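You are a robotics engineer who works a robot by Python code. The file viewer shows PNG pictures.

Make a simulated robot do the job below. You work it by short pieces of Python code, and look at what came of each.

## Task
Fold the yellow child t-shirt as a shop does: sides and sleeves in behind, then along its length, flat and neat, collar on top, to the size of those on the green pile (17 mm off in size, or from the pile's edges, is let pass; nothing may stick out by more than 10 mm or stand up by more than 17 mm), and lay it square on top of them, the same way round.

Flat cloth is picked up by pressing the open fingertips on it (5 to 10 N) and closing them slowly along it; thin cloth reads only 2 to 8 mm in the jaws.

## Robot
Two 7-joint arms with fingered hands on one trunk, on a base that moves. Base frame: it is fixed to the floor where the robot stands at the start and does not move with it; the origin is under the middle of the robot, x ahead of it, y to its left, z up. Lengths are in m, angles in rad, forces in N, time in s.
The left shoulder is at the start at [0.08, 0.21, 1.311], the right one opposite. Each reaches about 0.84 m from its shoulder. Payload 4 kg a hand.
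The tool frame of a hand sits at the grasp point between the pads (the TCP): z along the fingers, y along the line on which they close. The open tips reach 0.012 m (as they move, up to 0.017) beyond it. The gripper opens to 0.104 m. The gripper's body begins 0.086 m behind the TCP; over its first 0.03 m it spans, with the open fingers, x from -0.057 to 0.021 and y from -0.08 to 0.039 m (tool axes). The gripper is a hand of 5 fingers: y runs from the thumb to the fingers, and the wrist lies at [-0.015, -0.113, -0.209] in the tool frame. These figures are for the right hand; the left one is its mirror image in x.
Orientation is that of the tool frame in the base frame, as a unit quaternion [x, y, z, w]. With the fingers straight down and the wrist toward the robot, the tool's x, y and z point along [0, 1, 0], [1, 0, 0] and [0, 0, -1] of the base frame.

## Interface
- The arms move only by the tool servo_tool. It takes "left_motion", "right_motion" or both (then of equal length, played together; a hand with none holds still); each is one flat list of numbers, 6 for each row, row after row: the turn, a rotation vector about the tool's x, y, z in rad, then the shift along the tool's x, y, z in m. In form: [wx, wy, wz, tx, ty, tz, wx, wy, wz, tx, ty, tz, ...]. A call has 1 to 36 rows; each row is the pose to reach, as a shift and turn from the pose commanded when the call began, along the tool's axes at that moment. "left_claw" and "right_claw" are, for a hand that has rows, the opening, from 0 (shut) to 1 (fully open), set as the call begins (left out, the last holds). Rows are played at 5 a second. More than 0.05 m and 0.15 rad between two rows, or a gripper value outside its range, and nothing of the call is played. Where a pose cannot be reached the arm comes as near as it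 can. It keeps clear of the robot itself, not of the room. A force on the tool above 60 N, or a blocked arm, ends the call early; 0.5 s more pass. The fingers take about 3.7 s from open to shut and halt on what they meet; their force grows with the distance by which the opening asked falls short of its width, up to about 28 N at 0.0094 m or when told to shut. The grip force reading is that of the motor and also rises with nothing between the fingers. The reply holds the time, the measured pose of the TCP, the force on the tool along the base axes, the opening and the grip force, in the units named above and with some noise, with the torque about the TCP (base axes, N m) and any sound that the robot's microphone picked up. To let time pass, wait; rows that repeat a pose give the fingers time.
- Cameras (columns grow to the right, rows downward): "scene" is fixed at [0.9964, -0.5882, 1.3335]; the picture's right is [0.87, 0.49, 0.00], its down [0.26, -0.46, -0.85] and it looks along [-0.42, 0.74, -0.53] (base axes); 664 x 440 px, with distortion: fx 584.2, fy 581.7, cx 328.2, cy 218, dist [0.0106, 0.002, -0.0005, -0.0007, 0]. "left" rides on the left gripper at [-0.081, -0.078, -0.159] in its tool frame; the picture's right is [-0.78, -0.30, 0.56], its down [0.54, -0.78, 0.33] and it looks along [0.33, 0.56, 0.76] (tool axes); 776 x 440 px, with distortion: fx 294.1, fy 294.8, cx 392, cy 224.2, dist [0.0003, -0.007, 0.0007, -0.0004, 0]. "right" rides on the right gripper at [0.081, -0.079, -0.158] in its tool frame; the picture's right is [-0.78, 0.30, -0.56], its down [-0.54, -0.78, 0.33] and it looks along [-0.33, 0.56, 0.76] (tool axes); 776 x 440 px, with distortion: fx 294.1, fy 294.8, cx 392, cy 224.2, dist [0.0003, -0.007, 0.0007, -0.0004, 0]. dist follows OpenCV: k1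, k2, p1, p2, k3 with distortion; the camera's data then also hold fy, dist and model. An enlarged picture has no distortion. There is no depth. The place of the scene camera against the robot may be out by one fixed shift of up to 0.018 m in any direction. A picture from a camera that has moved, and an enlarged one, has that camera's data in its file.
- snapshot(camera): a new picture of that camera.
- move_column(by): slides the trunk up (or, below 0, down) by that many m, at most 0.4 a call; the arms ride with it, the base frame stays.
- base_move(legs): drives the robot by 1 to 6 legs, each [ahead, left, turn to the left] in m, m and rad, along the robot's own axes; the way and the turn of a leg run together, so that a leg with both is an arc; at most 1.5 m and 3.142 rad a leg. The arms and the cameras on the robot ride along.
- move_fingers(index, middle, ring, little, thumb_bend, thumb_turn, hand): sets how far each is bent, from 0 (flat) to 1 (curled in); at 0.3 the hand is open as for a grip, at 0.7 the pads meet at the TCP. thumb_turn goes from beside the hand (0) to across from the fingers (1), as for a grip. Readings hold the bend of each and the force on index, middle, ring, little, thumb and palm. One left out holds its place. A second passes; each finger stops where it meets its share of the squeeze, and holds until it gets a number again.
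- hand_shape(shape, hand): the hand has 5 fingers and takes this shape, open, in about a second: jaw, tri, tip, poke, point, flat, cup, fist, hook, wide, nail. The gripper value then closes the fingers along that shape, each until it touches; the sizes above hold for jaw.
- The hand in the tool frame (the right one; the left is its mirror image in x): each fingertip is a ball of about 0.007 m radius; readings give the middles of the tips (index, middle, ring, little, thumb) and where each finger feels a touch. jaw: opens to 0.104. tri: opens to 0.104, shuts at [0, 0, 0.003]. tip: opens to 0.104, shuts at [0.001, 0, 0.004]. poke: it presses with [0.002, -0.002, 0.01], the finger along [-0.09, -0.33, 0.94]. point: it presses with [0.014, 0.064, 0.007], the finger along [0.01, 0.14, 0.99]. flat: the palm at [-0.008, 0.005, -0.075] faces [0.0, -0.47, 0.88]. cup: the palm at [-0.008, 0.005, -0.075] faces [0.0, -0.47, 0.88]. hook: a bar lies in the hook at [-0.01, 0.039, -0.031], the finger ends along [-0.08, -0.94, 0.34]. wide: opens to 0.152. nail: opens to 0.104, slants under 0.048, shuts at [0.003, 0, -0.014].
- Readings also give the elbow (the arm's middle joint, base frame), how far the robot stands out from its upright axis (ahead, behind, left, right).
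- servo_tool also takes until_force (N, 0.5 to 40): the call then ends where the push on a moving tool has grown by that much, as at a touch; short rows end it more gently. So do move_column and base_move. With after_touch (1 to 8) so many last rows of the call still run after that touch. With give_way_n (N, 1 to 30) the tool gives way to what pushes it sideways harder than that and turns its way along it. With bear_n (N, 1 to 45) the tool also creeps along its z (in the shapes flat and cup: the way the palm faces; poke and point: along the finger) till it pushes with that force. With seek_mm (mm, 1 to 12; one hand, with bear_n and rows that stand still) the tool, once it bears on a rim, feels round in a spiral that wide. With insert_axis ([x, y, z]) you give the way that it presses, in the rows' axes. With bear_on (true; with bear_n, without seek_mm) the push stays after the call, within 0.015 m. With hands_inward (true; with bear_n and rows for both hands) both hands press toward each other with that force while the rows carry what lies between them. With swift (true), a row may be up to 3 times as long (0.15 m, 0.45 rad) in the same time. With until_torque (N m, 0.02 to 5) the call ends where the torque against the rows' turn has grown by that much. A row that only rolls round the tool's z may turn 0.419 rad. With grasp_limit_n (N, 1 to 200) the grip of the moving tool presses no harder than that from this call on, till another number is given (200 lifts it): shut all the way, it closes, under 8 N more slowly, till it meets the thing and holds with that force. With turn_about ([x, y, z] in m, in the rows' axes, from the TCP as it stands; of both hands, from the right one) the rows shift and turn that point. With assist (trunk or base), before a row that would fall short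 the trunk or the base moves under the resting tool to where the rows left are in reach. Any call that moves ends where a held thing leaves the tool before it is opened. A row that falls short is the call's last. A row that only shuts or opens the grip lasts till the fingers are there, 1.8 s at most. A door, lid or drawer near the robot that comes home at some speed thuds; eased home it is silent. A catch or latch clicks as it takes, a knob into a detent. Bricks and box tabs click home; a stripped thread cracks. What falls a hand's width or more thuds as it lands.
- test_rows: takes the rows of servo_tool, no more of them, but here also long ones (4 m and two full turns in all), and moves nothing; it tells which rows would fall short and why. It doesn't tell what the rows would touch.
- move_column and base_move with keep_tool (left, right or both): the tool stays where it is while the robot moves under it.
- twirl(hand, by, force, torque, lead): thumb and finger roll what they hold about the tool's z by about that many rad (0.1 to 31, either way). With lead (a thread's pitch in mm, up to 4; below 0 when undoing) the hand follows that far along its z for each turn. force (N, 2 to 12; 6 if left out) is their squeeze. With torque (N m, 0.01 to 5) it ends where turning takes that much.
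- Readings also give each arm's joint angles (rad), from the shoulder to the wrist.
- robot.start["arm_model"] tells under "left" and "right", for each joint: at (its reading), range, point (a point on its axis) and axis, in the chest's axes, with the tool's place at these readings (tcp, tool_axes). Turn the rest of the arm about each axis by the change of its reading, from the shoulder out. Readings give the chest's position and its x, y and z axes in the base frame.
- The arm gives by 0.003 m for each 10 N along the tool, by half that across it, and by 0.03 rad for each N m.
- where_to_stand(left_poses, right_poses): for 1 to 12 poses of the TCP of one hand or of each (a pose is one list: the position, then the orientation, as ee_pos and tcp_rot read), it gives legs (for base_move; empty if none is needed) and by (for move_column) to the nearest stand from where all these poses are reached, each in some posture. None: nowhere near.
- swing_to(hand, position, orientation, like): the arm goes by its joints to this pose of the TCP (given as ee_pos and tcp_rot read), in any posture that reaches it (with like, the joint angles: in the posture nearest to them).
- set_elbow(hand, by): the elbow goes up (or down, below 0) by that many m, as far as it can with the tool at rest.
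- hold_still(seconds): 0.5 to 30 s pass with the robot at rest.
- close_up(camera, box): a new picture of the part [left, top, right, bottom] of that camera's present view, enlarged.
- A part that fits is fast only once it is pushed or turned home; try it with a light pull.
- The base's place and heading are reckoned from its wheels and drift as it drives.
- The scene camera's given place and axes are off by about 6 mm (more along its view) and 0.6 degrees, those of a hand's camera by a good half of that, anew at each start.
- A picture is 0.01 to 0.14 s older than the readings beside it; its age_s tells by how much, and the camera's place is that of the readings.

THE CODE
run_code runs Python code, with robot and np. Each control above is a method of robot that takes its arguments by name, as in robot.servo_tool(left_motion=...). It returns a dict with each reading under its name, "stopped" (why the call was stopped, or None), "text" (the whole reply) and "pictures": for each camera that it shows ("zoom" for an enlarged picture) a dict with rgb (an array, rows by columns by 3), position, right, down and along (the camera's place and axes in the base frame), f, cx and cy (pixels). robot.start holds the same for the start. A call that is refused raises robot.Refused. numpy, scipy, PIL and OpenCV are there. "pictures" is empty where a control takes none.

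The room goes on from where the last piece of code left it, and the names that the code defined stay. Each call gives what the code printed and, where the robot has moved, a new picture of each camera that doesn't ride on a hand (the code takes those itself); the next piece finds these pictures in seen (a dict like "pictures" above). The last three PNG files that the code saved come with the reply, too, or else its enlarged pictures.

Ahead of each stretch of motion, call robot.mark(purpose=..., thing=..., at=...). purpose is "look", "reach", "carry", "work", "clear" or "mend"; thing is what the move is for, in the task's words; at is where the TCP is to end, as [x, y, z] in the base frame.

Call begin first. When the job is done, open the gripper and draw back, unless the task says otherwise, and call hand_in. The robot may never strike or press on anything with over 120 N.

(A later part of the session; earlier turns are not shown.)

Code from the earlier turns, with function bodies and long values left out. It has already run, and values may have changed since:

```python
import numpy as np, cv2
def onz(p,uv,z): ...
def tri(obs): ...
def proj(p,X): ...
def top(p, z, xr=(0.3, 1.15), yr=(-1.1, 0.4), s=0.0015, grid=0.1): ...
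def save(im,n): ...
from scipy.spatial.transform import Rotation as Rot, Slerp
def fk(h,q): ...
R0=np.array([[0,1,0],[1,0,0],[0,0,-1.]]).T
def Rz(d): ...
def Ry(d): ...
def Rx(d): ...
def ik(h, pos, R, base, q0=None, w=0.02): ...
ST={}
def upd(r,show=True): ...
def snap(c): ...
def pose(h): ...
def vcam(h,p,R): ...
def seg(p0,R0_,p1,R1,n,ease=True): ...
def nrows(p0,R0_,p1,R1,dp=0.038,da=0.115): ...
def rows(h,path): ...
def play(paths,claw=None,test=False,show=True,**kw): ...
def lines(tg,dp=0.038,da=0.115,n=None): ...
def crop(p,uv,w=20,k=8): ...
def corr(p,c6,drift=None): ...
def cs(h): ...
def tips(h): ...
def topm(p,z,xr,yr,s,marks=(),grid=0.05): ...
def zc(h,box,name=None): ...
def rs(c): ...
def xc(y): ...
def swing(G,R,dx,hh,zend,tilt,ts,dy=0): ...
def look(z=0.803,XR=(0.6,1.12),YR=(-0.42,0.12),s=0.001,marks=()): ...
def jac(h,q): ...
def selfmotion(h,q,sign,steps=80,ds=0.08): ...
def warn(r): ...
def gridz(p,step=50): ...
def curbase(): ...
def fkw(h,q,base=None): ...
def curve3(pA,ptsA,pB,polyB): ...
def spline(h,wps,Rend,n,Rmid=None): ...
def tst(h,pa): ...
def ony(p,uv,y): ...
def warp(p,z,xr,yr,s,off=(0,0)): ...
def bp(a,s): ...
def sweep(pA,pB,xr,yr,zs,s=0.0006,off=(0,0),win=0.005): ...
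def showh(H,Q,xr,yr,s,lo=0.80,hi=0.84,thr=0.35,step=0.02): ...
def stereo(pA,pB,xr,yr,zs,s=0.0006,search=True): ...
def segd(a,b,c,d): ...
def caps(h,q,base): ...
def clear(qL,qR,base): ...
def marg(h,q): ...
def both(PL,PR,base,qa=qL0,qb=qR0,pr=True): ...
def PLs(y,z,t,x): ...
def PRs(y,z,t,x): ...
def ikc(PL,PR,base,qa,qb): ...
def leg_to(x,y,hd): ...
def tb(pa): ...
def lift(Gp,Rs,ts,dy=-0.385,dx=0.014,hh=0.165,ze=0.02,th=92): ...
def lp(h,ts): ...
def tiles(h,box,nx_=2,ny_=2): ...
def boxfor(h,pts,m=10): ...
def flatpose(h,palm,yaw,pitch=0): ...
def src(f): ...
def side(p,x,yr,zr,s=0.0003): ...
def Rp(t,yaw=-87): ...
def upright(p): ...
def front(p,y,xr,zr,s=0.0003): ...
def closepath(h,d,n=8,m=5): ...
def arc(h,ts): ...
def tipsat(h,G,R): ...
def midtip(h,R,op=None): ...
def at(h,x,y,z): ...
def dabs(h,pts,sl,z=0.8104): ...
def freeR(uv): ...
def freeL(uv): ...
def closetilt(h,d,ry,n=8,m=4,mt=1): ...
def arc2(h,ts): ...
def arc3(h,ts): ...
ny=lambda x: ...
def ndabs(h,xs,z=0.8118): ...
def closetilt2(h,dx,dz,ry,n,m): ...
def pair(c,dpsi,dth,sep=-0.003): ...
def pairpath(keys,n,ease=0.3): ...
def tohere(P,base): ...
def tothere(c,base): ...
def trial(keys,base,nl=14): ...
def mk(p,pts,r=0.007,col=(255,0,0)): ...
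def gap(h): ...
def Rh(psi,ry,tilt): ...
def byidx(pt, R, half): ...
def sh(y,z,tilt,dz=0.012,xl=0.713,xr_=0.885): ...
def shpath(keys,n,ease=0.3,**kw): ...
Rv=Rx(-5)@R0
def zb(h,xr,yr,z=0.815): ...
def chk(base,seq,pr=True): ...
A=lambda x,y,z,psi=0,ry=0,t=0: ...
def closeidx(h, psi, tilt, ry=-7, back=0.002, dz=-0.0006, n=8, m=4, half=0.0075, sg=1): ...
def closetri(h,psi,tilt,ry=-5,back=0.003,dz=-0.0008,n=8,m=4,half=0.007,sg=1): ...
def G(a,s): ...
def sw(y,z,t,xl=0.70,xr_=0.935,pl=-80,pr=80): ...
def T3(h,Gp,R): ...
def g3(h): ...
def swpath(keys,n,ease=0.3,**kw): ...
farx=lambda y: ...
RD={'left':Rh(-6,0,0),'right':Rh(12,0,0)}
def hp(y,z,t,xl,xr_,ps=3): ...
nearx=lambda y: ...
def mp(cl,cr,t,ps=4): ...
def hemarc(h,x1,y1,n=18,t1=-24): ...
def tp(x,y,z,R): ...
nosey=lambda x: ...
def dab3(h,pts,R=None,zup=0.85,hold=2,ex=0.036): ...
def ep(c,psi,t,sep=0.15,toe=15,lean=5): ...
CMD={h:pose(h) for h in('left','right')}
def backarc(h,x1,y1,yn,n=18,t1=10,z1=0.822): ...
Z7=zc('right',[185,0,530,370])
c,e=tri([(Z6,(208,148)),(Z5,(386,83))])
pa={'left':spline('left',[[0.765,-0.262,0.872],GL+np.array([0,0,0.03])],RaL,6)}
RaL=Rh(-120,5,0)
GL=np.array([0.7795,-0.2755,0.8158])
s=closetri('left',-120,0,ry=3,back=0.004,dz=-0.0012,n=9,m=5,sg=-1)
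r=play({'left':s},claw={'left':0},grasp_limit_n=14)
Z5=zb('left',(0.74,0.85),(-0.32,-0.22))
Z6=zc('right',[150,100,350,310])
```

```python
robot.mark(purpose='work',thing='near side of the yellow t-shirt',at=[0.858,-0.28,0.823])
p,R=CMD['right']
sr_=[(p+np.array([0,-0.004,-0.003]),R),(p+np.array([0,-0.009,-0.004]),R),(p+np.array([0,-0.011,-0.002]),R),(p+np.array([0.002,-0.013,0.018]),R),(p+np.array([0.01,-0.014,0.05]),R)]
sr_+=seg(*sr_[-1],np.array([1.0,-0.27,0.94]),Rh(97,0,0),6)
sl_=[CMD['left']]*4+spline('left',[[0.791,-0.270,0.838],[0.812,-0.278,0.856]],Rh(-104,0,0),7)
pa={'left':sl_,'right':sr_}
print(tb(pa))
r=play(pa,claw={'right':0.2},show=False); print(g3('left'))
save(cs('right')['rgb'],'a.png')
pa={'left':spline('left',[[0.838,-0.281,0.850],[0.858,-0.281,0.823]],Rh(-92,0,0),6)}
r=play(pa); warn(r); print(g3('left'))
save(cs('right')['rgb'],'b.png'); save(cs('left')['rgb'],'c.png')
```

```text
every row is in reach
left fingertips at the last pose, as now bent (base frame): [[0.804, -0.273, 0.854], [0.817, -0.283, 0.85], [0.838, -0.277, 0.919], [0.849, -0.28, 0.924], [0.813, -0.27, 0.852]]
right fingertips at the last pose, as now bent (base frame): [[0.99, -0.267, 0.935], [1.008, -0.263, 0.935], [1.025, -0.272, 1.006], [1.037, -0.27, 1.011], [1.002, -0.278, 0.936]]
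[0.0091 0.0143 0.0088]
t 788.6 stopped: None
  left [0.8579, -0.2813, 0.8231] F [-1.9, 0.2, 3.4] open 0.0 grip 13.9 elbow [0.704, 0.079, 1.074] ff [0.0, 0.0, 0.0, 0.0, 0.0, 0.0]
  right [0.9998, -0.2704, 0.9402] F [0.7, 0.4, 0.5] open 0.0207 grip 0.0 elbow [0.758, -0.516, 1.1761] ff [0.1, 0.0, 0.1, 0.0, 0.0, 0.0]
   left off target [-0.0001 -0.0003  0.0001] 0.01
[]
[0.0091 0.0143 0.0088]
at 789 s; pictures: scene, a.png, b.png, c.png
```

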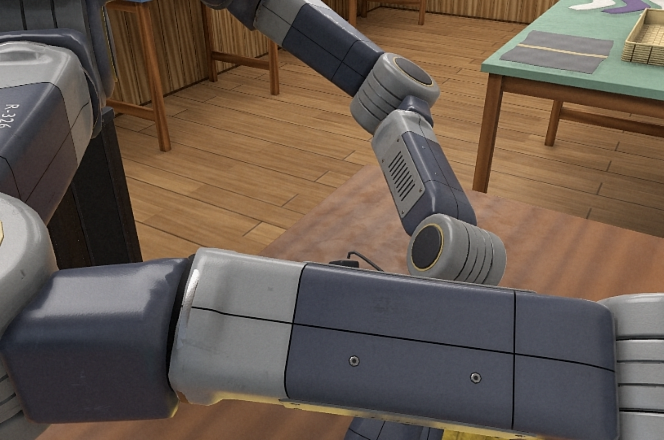

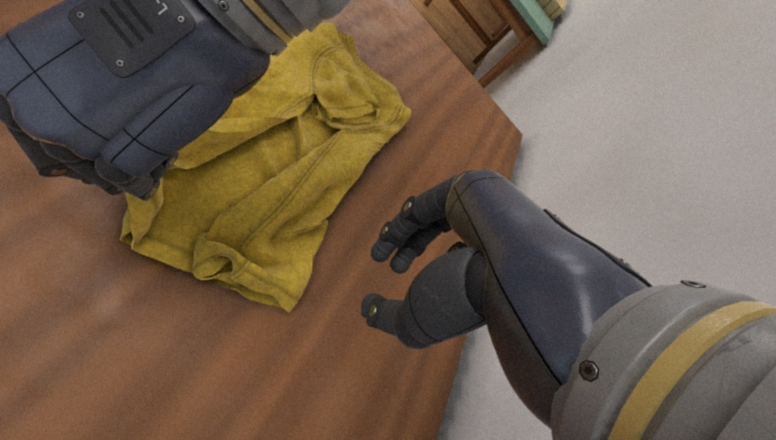

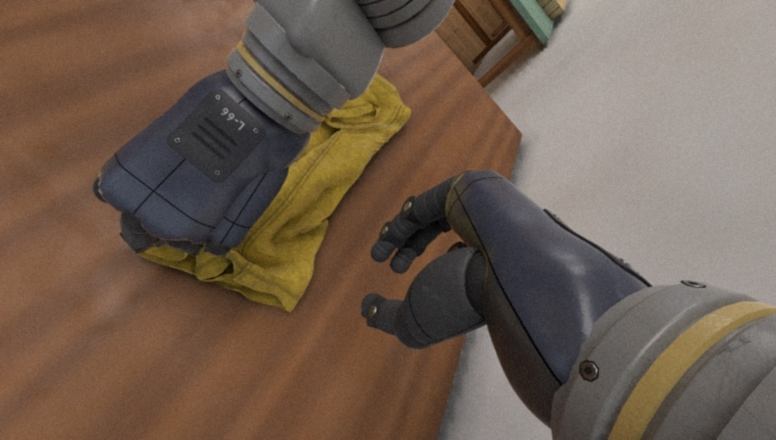

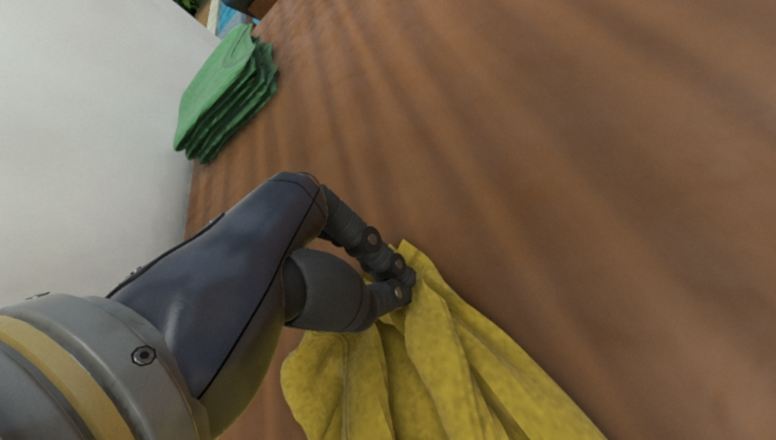

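```python
Z5=zc('left',[270,220,620,439]); save(top(Z5,0.81,(0.74,1.0),(-0.35,-0.1),0.0004,0.02),'a.png'); save(Z5['rgb'],'b.png')
```

```text
at 789 s; pictures: a.png, b.png
```

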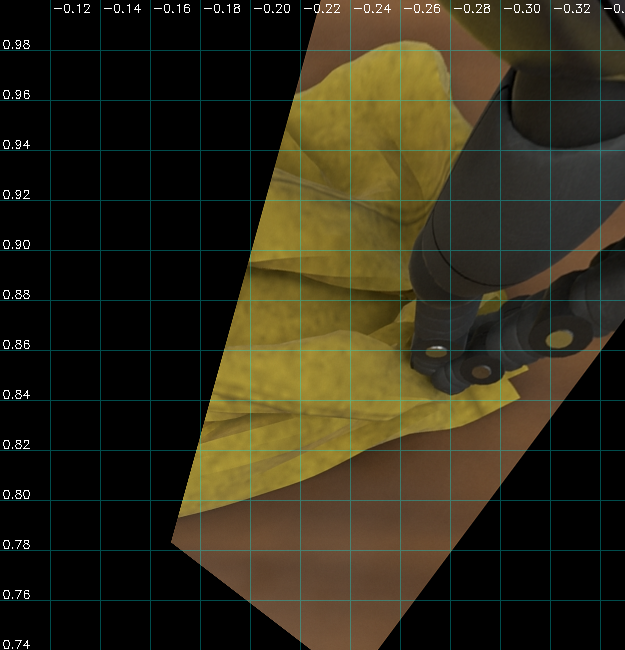

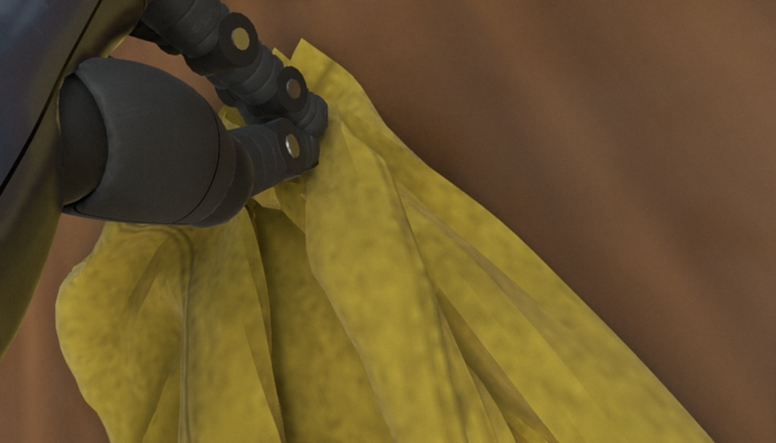

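```python
pa={'left':spline('left',[[0.843,-0.282,0.826],[0.826,-0.283,0.821]],Rh(-92,0,0),4)}
r=play(pa); warn(r); print(g3('left'))
Z5=zc('left',[240,220,590,439]); save(top(Z5,0.81,(0.74,1.0),(-0.35,-0.1),0.0004,0.02),'a.png'); save(Z5['rgb'],'b.png'); save(zc('right',[60,120,360,340])['rgb'],'c.png')
```

```text
t 789.8 stopped: None
  left [0.8265, -0.2824, 0.8207] F [0.6, -0.5, 2.7] open 0.0 grip 14.1 elbow [0.704, 0.097, 1.07] ff [0.0, 0.0, 0.0, 0.0, 0.0, 0.1]
  right [0.9998, -0.2702, 0.9403] F [0.7, 0.4, 0.6] open 0.0207 grip 0.1 elbow [0.758, -0.516, 1.175] ff [0.0, 0.1, 0.0, 0.0, 0.0, 0.0]
   left off target [ 0.0005  0.0006 -0.0003] 0.008
[]
[0.0091 0.0143 0.0088]
at 790 s; pictures: scene, a.png, b.png, c.png
```

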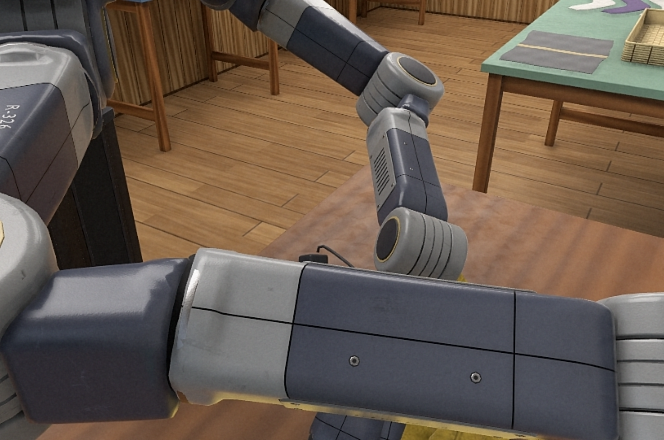

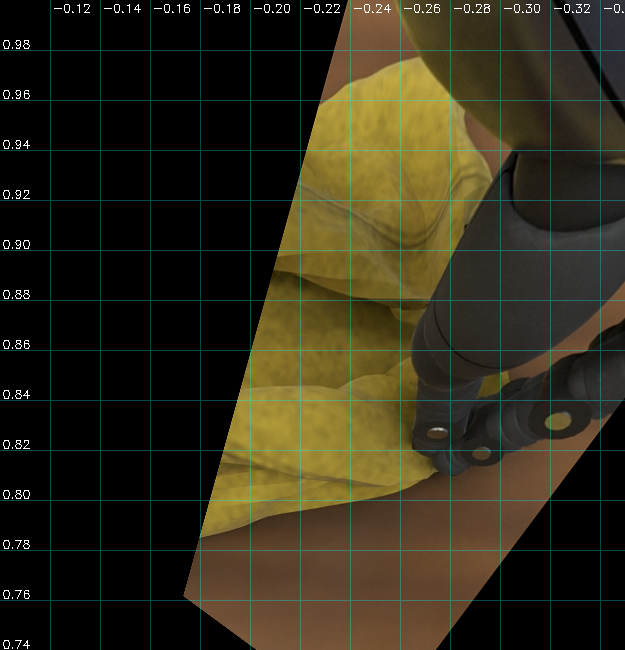

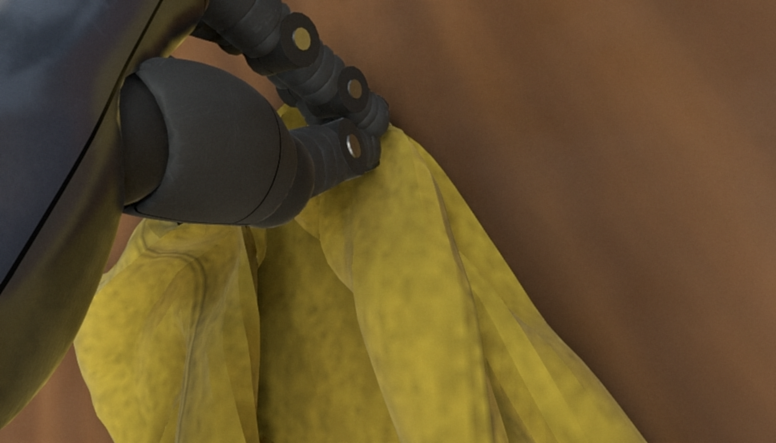

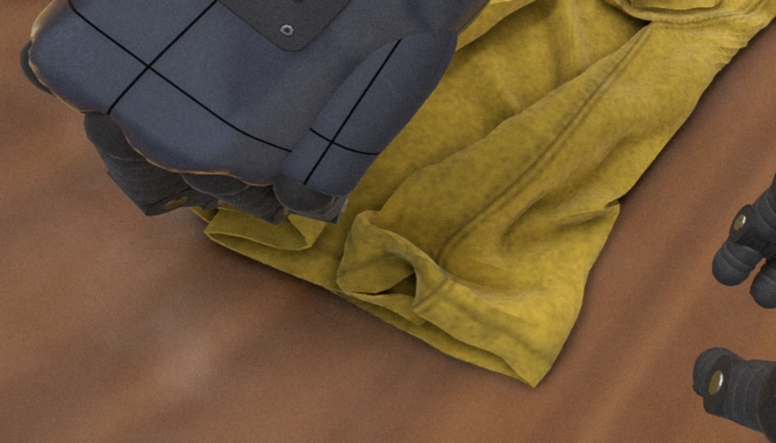

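```python
robot.mark(purpose='clear',thing='yellow t-shirt',at=[0.72,-0.03,0.98])
p,R=CMD['left']
s=[(p+np.array([0,-0.004,-0.003]),R),(p+np.array([0,-0.009,-0.005]),R),(p+np.array([0,-0.012,-0.003]),R),(p+np.array([0,-0.014,0.018]),R),(p+np.array([-0.004,-0.012,0.05]),R)]
s+=seg(*s[-1],np.array([0.72,-0.03,0.99]),Rv,16)
pa={'left':s}; print(tb(pa))
r=play(pa,claw={'left':0.2}); warn(r)
ZA=zb('left',(0.74,1.0),(-0.34,0.13)); ZRa=zc('right',[90,0,440,330])
save(ZA['rgb'],'a.png'); save(ZRa['rgb'],'b.png')
save(np.vstack([top(ZA,0.812,(0.74,1.01),(-0.34,0.12),0.0005,0.05),top(ZRa,0.812,(0.74,1.01),(-0.34,0.12),0.0005,0.05)]),'c.png')
```

```text
every row is in reach
left fingertips at the last pose, as now bent (base frame): [[0.718, -0.039, 0.989], [0.725, -0.024, 0.984], [0.717, 0.001, 1.053], [0.715, 0.013, 1.057], [0.713, -0.031, 0.987]]
t 794.7 stopped: None
  left [0.7212, -0.0299, 0.9903] F [-1.2, -1.6, 0.7] open 0.0234 grip 0.1 elbow [0.648, 0.281, 1.087] ff [0.1, 0.1, 0.0, 0.0, 0.0, 0.1]
  right [0.9998, -0.2702, 0.94] F [2.1, 0.4, 0.5] open 0.0207 grip 0.1 elbow [0.758, -0.516, 1.175] ff [0.0, 0.1, 0.0, 0.1, 0.0, 0.0]
   left off target [0.0012 0.0001 0.0003] 0.007
[]
at 795 s; pictures: scene, a.png, b.png, c.png
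```

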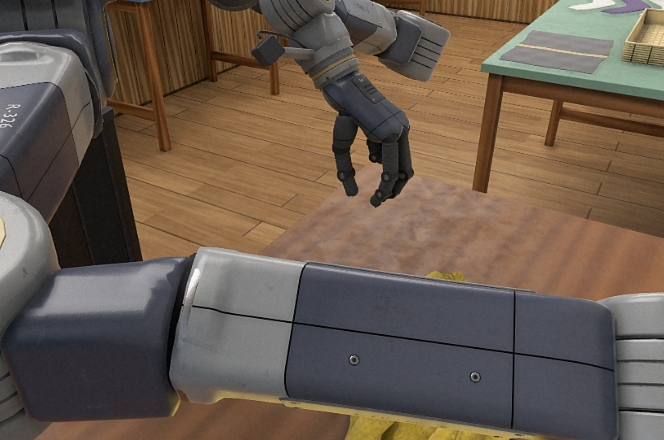

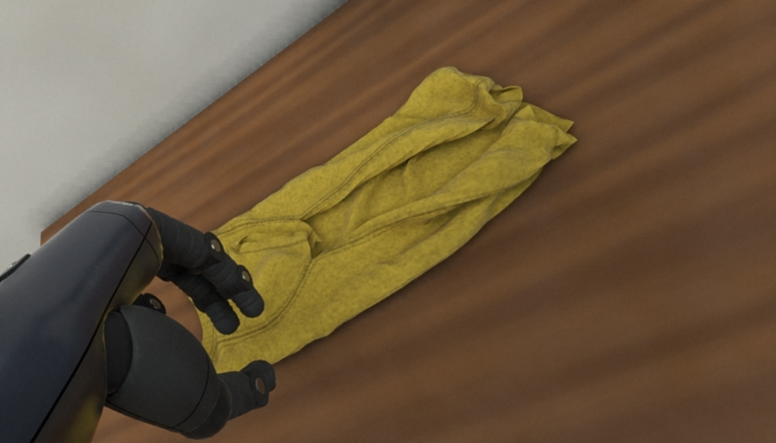

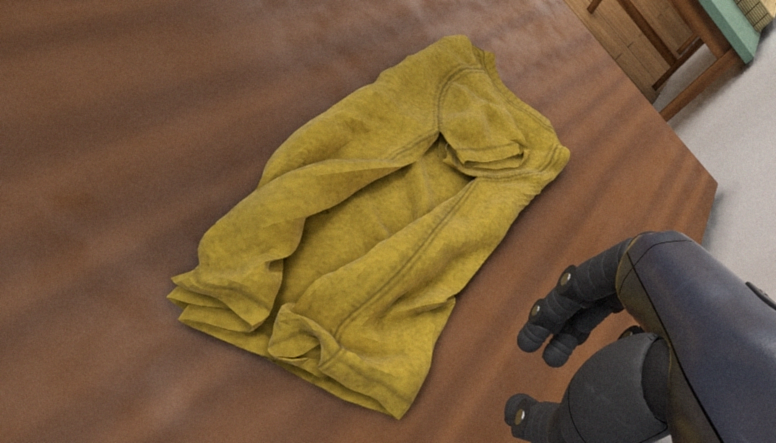

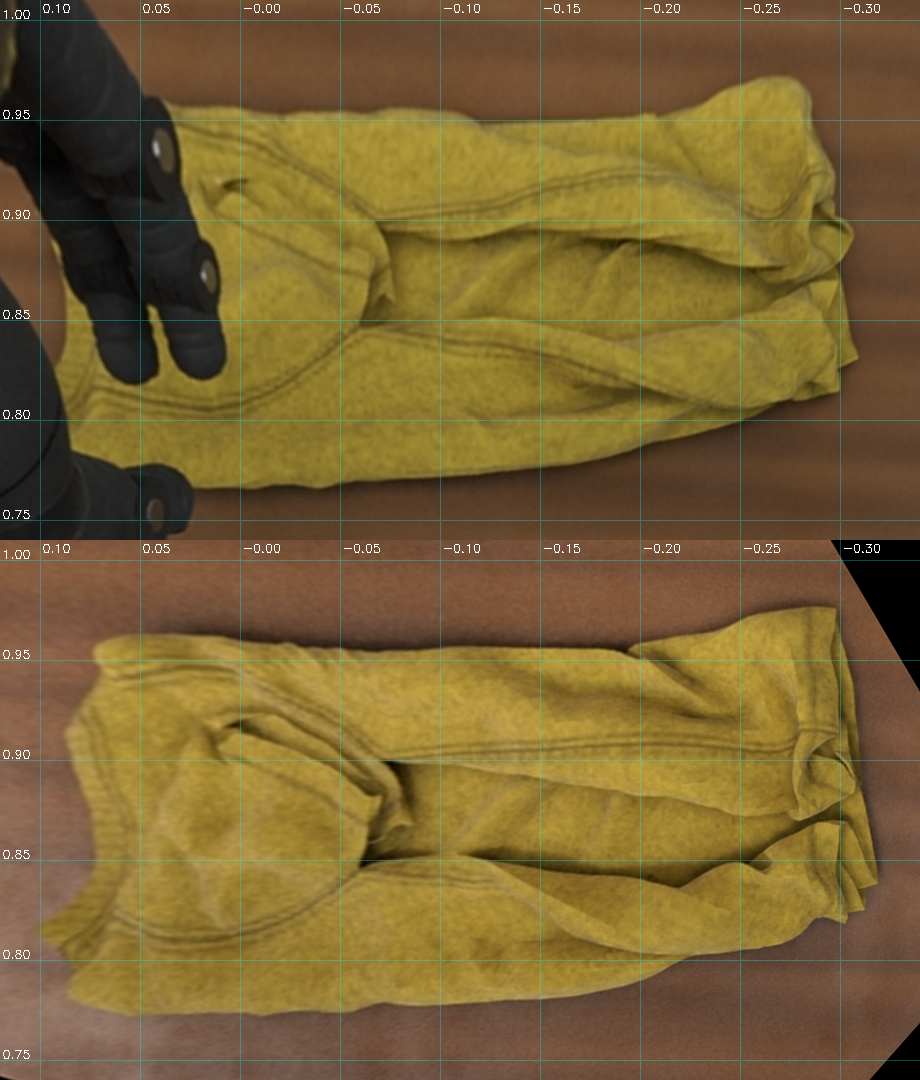

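```python
print(RD)
robot.mark(purpose='look',thing='yellow t-shirt',at=[0.765,0.04,0.975])
r=play(lines({'left':(np.array([0.765,0.045,0.985]),Rv)}),claw={'left':0},show=False)
ZB=zb('left',(0.74,1.0),(-0.34,0.13))
xr,yr=(0.74,1.01),(-0.34,0.12)
H,Q,C=stereo(ZA,ZB,xr,yr,np.arange(0.798,0.85,0.001),s=0.0005)
save(np.vstack([showh(H,Q,xr,yr,0.0005),top(ZB,0.815,xr,yr,0.0005,0.05)]),'a.png'); save(ZB['rgb'],'b.png')
```

```text
{'left': array([[ 0.1045,  0.9945,  0.    ],
       [ 0.9945, -0.1045,  0.    ],
       [ 0.    ,  0.    , -1.    ]]), 'right': array([[-0.2079,  0.9781,  0.    ],
       [ 0.9781,  0.2079,  0.    ],
       [ 0.    ,  0.    , -1.    ]])}
offset 0.001 [0.044 0.06  0.09  0.148 0.252 0.395 0.407 0.288 0.229 0.203 0.181] dv 0.2632444055242684
at 796 s; pictures: scene, a.png, b.png
```

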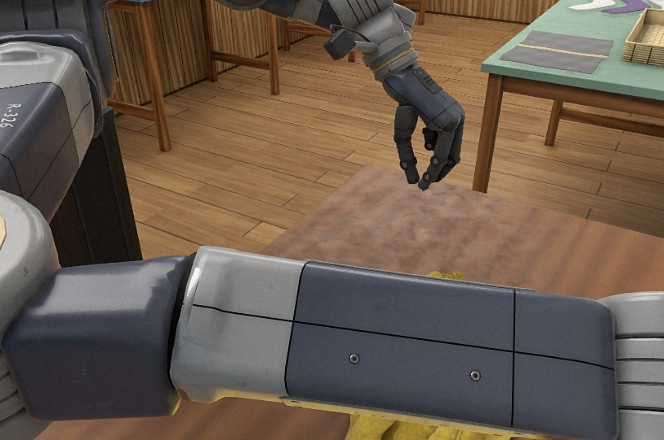

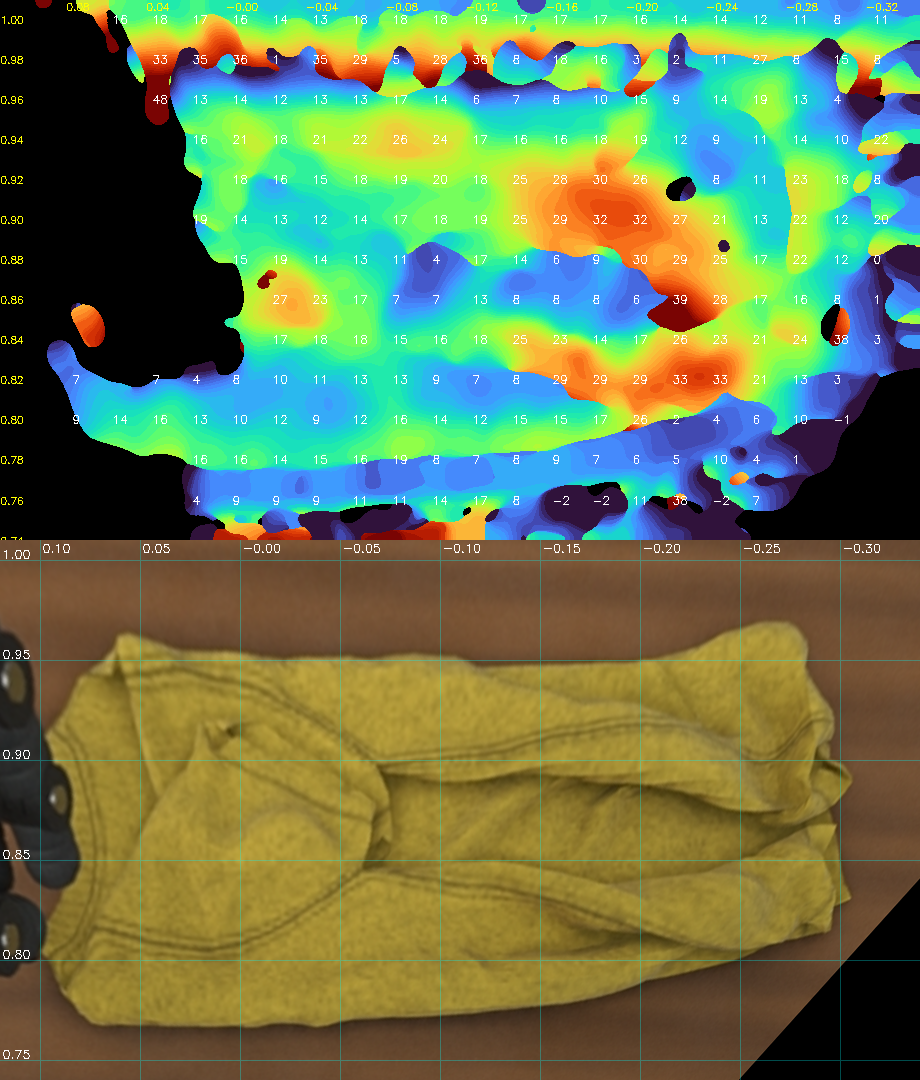

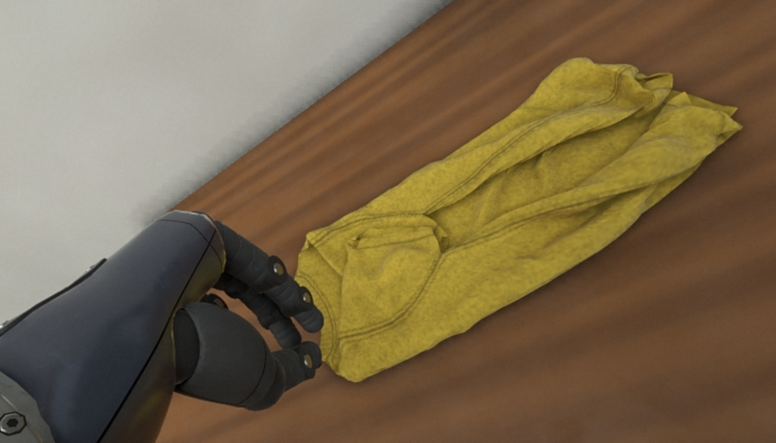

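```python
def dense(h,wp,dp=0.045,da=0.13):
    out=[]; p,R=CMD[h]
    for q,Q in wp:
        n=max(1,int(np.ceil(np.linalg.norm(q-p)/dp)),int(np.ceil(np.linalg.norm(Rot.from_matrix(R.T@Q).as_rotvec())/da)))
        out+=seg(p,R,q,Q,n,ease=False); p,R=q,Q
    return out
def playlong(h,pa,**kw):
    for i in range(0,len(pa),34):
        r=play({h:pa[i:i+34]},show=False,**kw); kw.pop('claw',None)
        if r['stopped']: print('stopped',r['stopped']); break
    return r
robot.mark(purpose='work',thing='folded sides of the yellow t-shirt',at=[0.84,-0.262,0.815])
Rd=Rh(95,0,0)
pts=[(0.897,-0.205,0.811,0.006,0),(0.905,-0.15,0.811,0.006,0),(0.86,-0.02,0.8125,0,0),(0.83,-0.15,0.811,-0.006,0),(0.828,-0.205,0.811,-0.006,0),(0.842,-0.258,0.811,-0.004,0),(0.893,-0.284,0.8115,0,0.008)]
pa=dense('right',dab3('right',pts,R=Rd,hold=1)+[(np.array([0.975,-0.285,0.92]),Rd)]); print(len(pa))
r=playlong('right',pa,claw={'right':0}); warn(r)
ZB=zb('left',(0.74,1.0),(-0.34,0.13)); save(ZB['rgb'],'a.png'); ZRa=zc('right',[60,0,440,330]); save(ZRa['rgb'],'b.png')
save(np.vstack([top(ZB,0.812,(0.74,1.01),(-0.34,0.12),0.0005,0.05),top(ZRa,0.812,(0.74,1.01),(-0.34,0.12),0.0005,0.05)]),'c.png')
```

```text
43
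[]
at 806 s; pictures: scene, a.png, b.png, c.png
```

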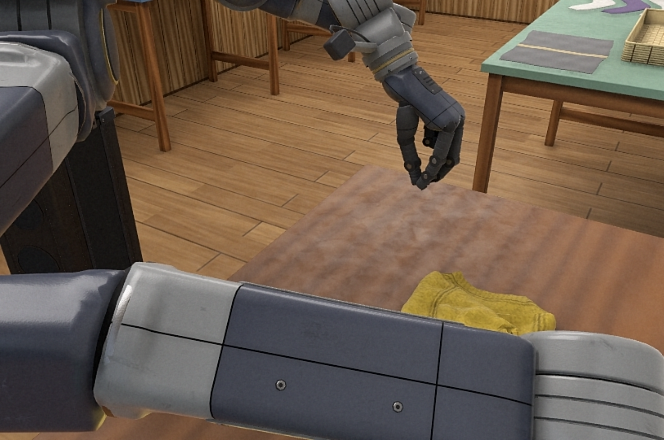

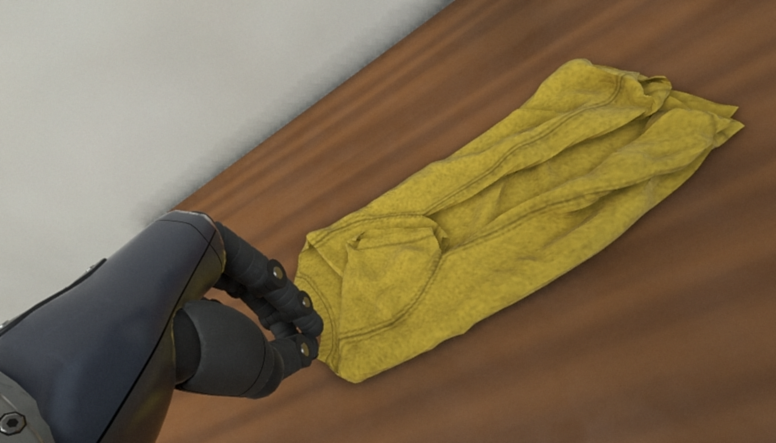

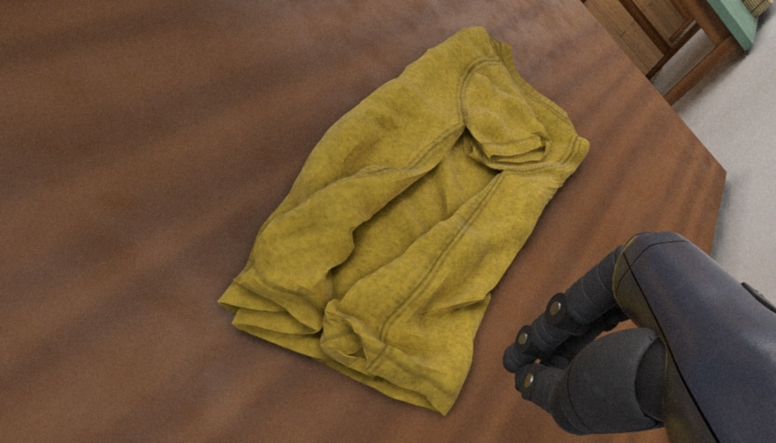

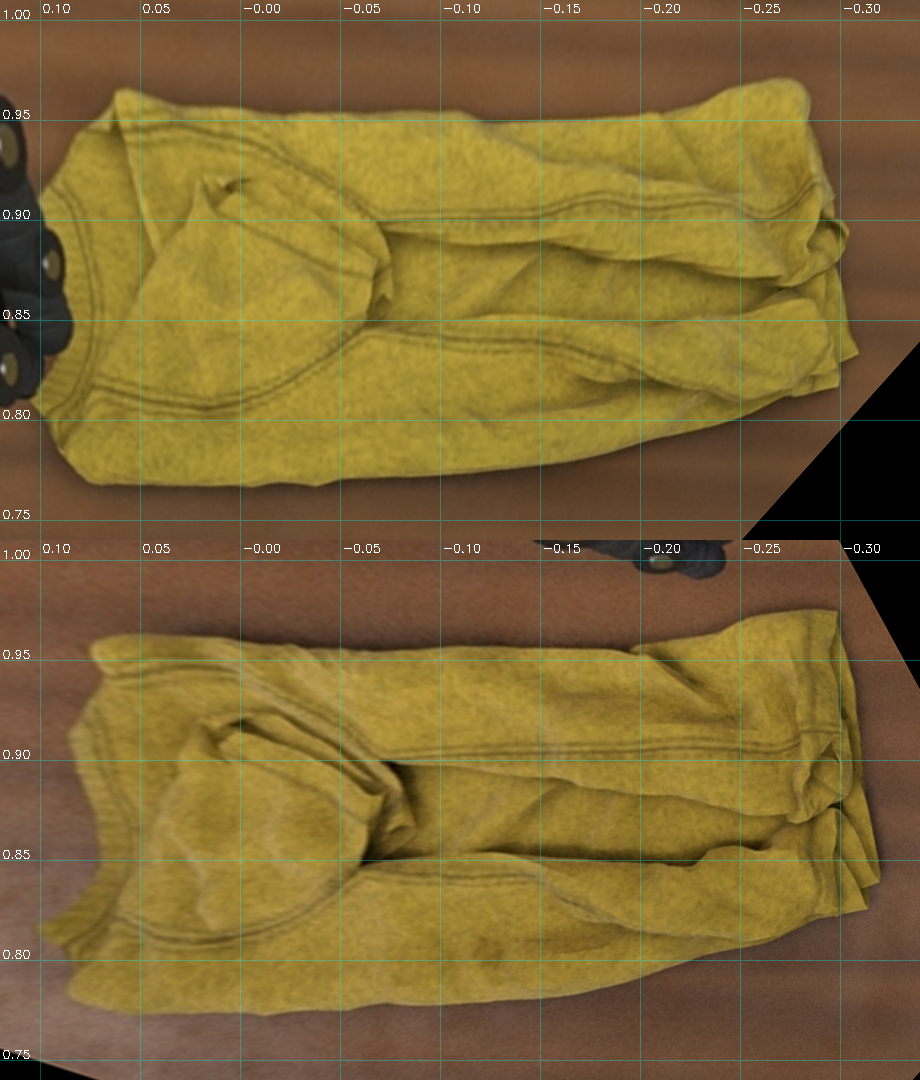

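```python
robot.mark(purpose='reach',thing='far hem corner of the yellow t-shirt',at=[0.952,-0.293,0.815])
RaR=Rh(97,-5,0); GR=np.array([0.950,-0.293,0.8145])
RdL=Rh(-20,0,0)
pa=lines({'right':(GR+np.array([0,0,0.035]),RaR),'left':tp(0.922,0.032,0.865,RdL)})
print(tb(pa))
r=play(pa,claw={'right':0.30}); warn(r)
Z6=zb('right',(0.88,1.0),(-0.33,-0.23)); save(mk(Z6,T3('right',GR,RaR)),'a.png'); print(T3('right',GR,RaR))
Z5=zb('left',(0.86,0.99),(-0.03,0.11)); save(mk(Z5,[(0.922,0.032,0.812)]),'b.png')
save(mk(zb('scene',(0.85,1.0),(-0.05,0.12)),[(0.922,0.032,0.812)]),'c.png')
```

```text
every row is in reach
left fingertips at the last pose, as now bent (base frame): [[0.924, 0.023, 0.865], [0.929, 0.038, 0.866], [0.927, 0.057, 0.93], [0.929, 0.068, 0.935], [0.918, 0.033, 0.866]]
right fingertips at the last pose, as now bent (base frame): [[0.94, -0.29, 0.845], [0.96, -0.287, 0.846], [0.976, -0.301, 0.913], [0.988, -0.301, 0.919], [0.951, -0.295, 0.847]]
t 807.9 stopped: None
  left [0.9243, 0.0312, 0.8689] F [-1.7, -0.1, 2.7] open 0.0 grip 2.6 elbow [0.618, 0.306, 1.079] ff [0.0, 0.1, 0.0, 0.0, 0.0, 0.0]
  right [0.9504, -0.2928, 0.849] F [1.3, 1.6, 1.1] open 0.0312 grip 0.0 elbow [0.712, -0.54, 1.126] ff [0.0, 0.0, 0.0, 0.1, 0.1, 0.0]
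   right off target [ 0.0004  0.0002 -0.0005] 0.007
   left off target [ 0.0004 -0.0001 -0.0001] 0.009
[]
[[ 0.9379 -0.2713  0.8123]
 [ 0.9558 -0.2686  0.8122]
 [ 0.9534 -0.3163  0.8096]]
at 808 s; pictures: scene, a.png, b.png, c.png
```

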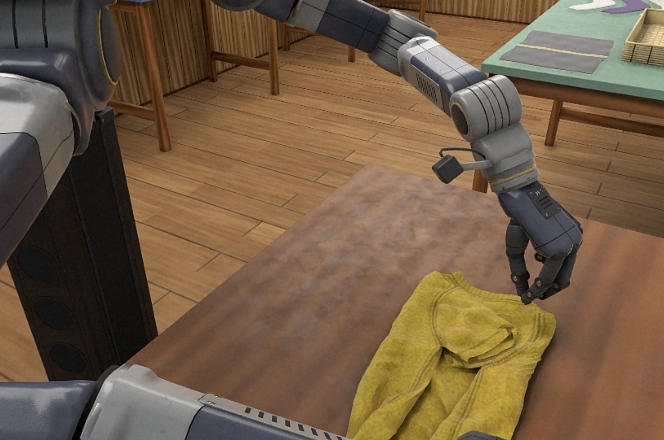

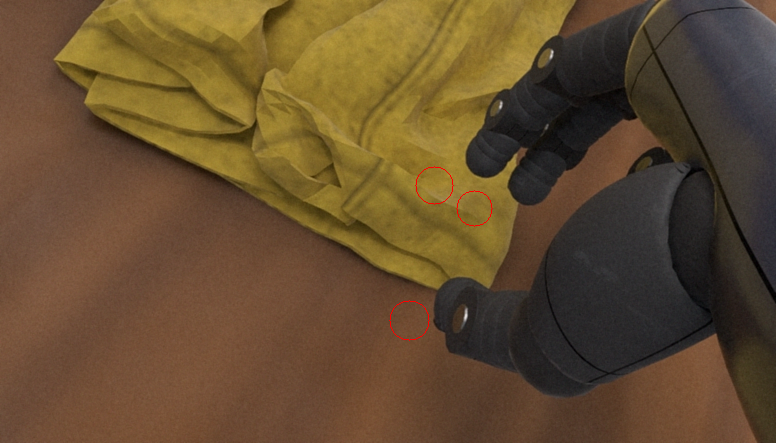

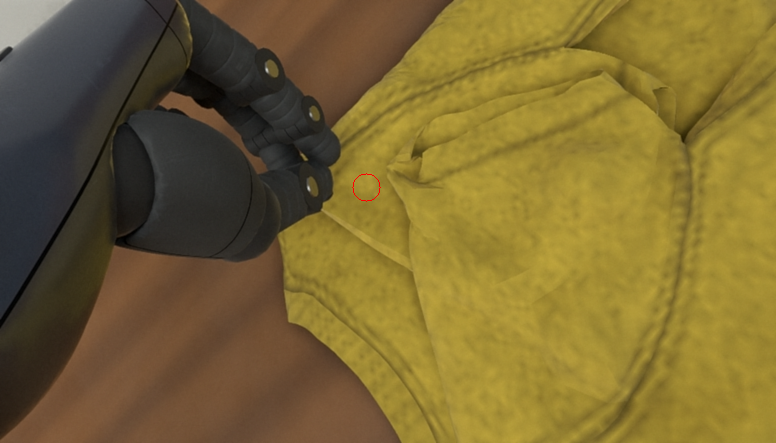

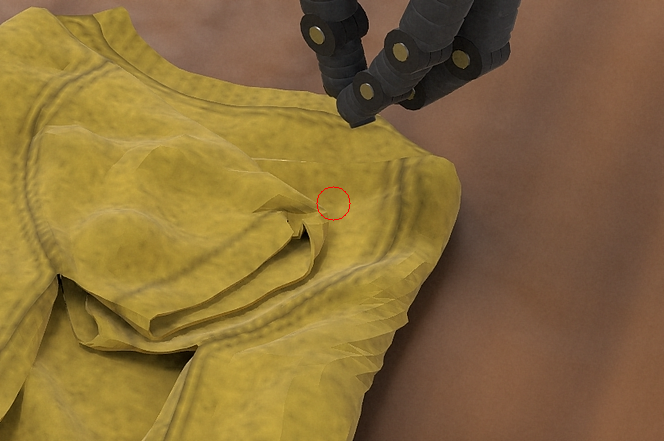

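```python
GR=np.array([0.950,-0.291,0.8138])
r=play(lines({'right':(GR,RaR),'left':tp(0.924,0.036,0.8115,RdL)},n=4),show=False)
print(tips('right')[[0,1,4]],ST['right_force'],ST['left_force'])
save(zb('right',(0.88,1.0),(-0.33,-0.23))['rgb'],'a.png')
r=play({'right':closetri('right',97,0,ry=-4,back=0.005,dz=-0.0008,n=9,m=5,sg=1)},claw={'right':0},grasp_limit_n=14); warn(r)
print(g3('right'),tips('right')[[0,1,4]])
save(zb('right',(0.88,1.0),(-0.33,-0.23))['rgb'],'b.png')
```

```text
[[ 0.938  -0.2699  0.8122]
 [ 0.9558 -0.2671  0.8122]
 [ 0.9537 -0.3148  0.8097]] [1.3, 1.0, 1.7] [-1.1, -0.4, 4.5]
t 811.6 stopped: None
  left [0.9251, 0.0354, 0.8155] F [-1.0, -0.1, 4.2] open 0.0 grip 14.2 elbow [0.608, 0.298, 1.056] ff [0.0, 0.0, 0.0, 0.1, 0.0, 0.1]
  right [0.9485, -0.28, 0.8147] F [-0.6, 0.4, 3.2] open 0.0 grip 14.0 elbow [0.721, -0.528, 1.11] ff [0.0, 0.1, 0.0, 0.0, 0.1, 0.0]
   right off target [0.0001 0.0007 0.001 ] 0.011
[]
[0.0136 0.0135 0.0109] [[ 0.9413 -0.2775  0.8106]
 [ 0.9572 -0.2766  0.81  ]
 [ 0.95   -0.288   0.8104]]
at 812 s; pictures: scene, a.png, b.png
```

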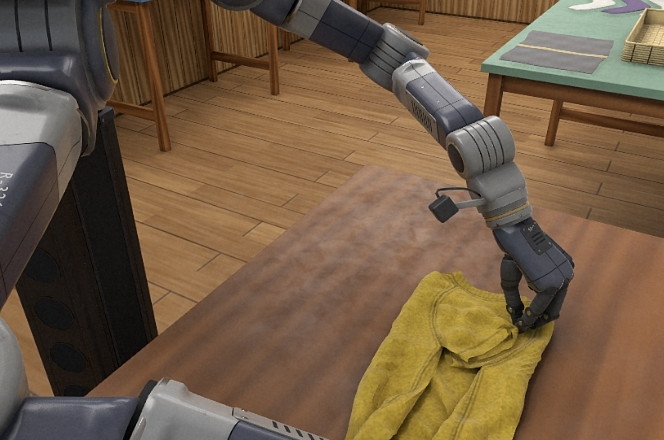

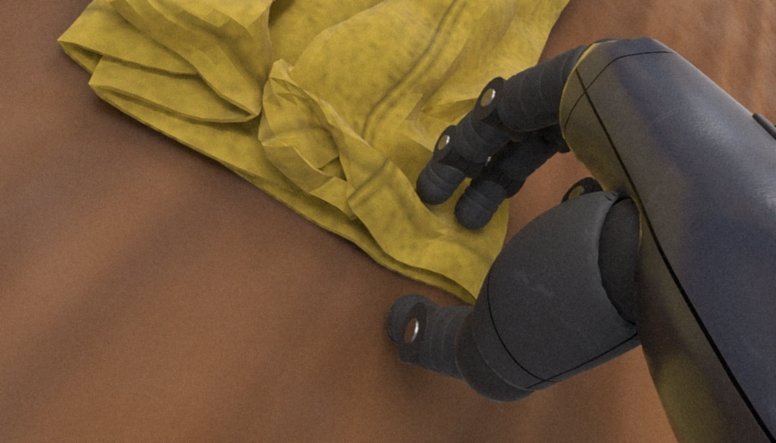

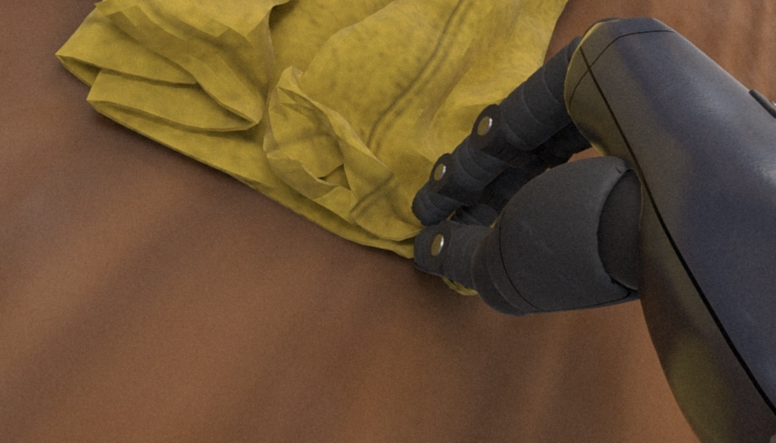

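```python
robot.mark(purpose='work',thing='far side of the yellow t-shirt',at=[0.938,-0.291,0.822])
pL=CMD['left']; pR=CMD['right']
pa=lines({'left':(np.array([pL[0][0]-0.004,pL[0][1]+0.019,0.8148]),pL[1]),'right':(pR[0]+np.array([-0.012,-0.010,0.007]),pR[1])},n=6)
r=play(pa); warn(r); print(g3('right'))
Z7=zc('right',[130,0,530,340]); save(Z7['rgb'],'a.png'); Z8=zc('scene',[330,255,590,439]); save(Z8['rgb'],'b.png')
save(np.vstack([top(Z8,0.812,(0.74,1.01),(-0.34,0.12),0.0005,0.05),top(Z7,0.812,(0.74,1.01),(-0.34,0.12),0.0005,0.05)]),'c.png')
```

```text
t 813.6 stopped: None
  left [0.9216, 0.0539, 0.8148] F [0.2, -2.0, 4.0] open 0.0 grip 14.4 elbow [0.596, 0.308, 1.056] ff [0.0, 0.0, 0.0, 0.1, 0.0, 0.0]
  right [0.9365, -0.2904, 0.8204] F [1.5, 0.6, -0.6] open 0.0 grip 13.9 elbow [0.707, -0.539, 1.113] ff [0.0, 0.0, 0.0, 0.0, 0.1, 0.1]
   left off target [ 0.0004 -0.0001  0.    ] 0.0
   right off target [ 0.     -0.0004 -0.0013] 0.002
[]
[0.0136 0.0135 0.0109]
at 814 s; pictures: scene, a.png, b.png, c.png
```

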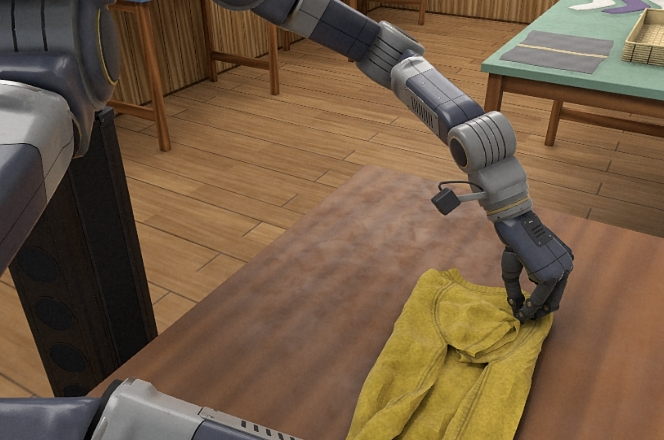

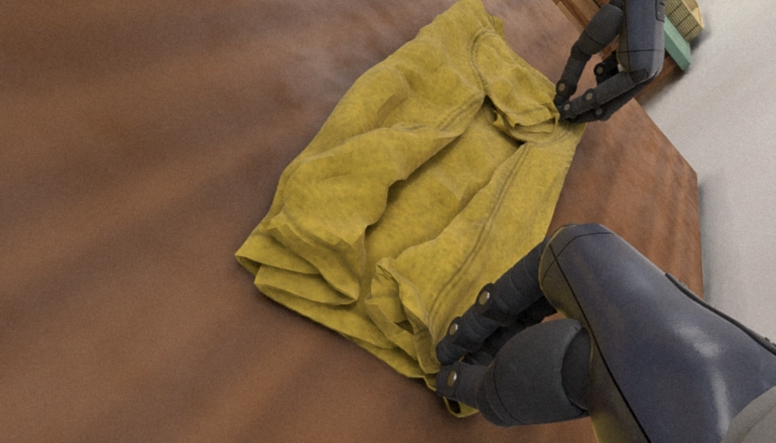

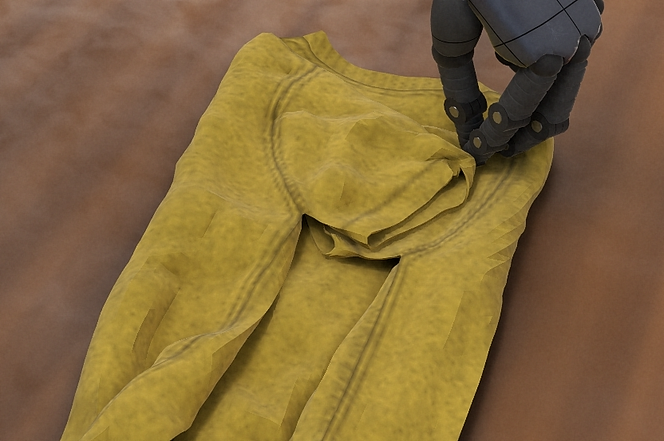

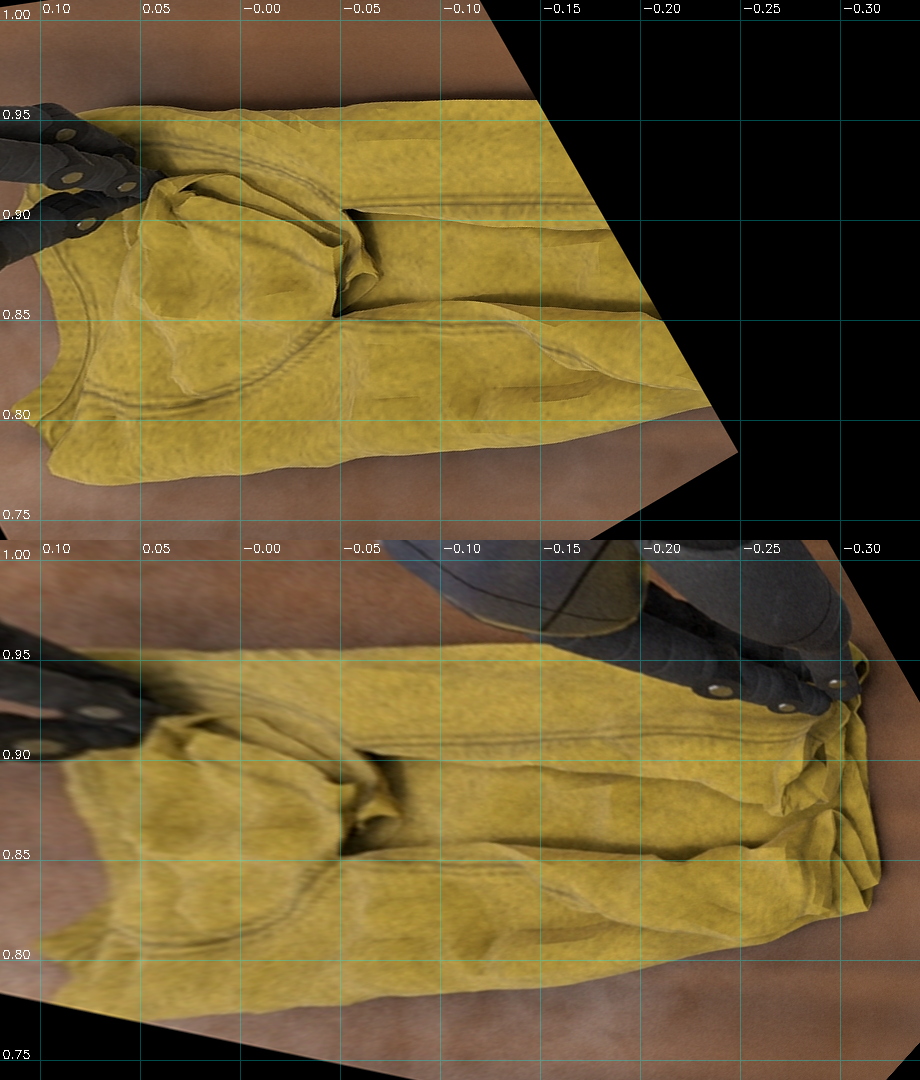

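```python
robot.mark(purpose='reach',thing='near hem corner of the yellow t-shirt',at=[0.842,-0.302,0.815])
RaL=Rh(-82,4,0); RaL=Rz(-82)@Ry(4)@Rx(-6)@R0
GL=np.array([0.840,-0.303,0.8158])
print(RaL, T3('left',GL,RaL))
p,R=CMD['left']
s=[(p+np.array([0,0,0.02]),R),(p+np.array([-0.004,-0.004,0.048]),R)]
CM=CMD['left']; CMD['left']=s[-1]
s+=spline('left',[[0.86,-0.07,0.905],[0.825,-0.22,0.89],GL+np.array([-0.004,0,0.035])],RaL,15); CMD['left']=CM
sr=seg(*CMD['right'],CMD['right'][0]+np.array([0.016,0.003,-0.002]),Rz(104)@Ry(-3)@Rx(-6)@R0,8); sr+=[sr[-1]]*(len(s)-8)
print(sr[-1][1])
pa={'left':s,'right':sr}
print(tb(pa))
qa=np.array(ST['left_joint angles']); qb=np.array(ST['right_joint angles'])
print(curbase() if callable(curbase) else curbase)
```

```text
[[ 0.9838  0.1388 -0.1132]
 [ 0.1456 -0.9879  0.0542]
 [-0.1043 -0.0698 -0.9921]] [[ 0.8302 -0.3055  0.8125]
 [ 0.8481 -0.302   0.812 ]
 [ 0.8382 -0.2988  0.8138]]
[[-0.9663 -0.2416  0.0888]
 [-0.2353  0.969   0.0758]
 [-0.1044  0.0523 -0.9932]]
every row is in reach
left fingertips at the last pose, as now bent (base frame): [[0.826, -0.304, 0.848], [0.843, -0.301, 0.847], [0.866, -0.297, 0.913], [0.879, -0.295, 0.917], [0.833, -0.298, 0.849]]
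right fingertips at the last pose, as now bent (base frame): [[0.945, -0.286, 0.814], [0.961, -0.283, 0.815], [0.971, -0.29, 0.887], [0.983, -0.289, 0.892], [0.955, -0.296, 0.814]]
(0.41910000000000003, -0.1199, np.float64(15.870930925123805), 1.2106)
at 814 s; pictures: scene
```

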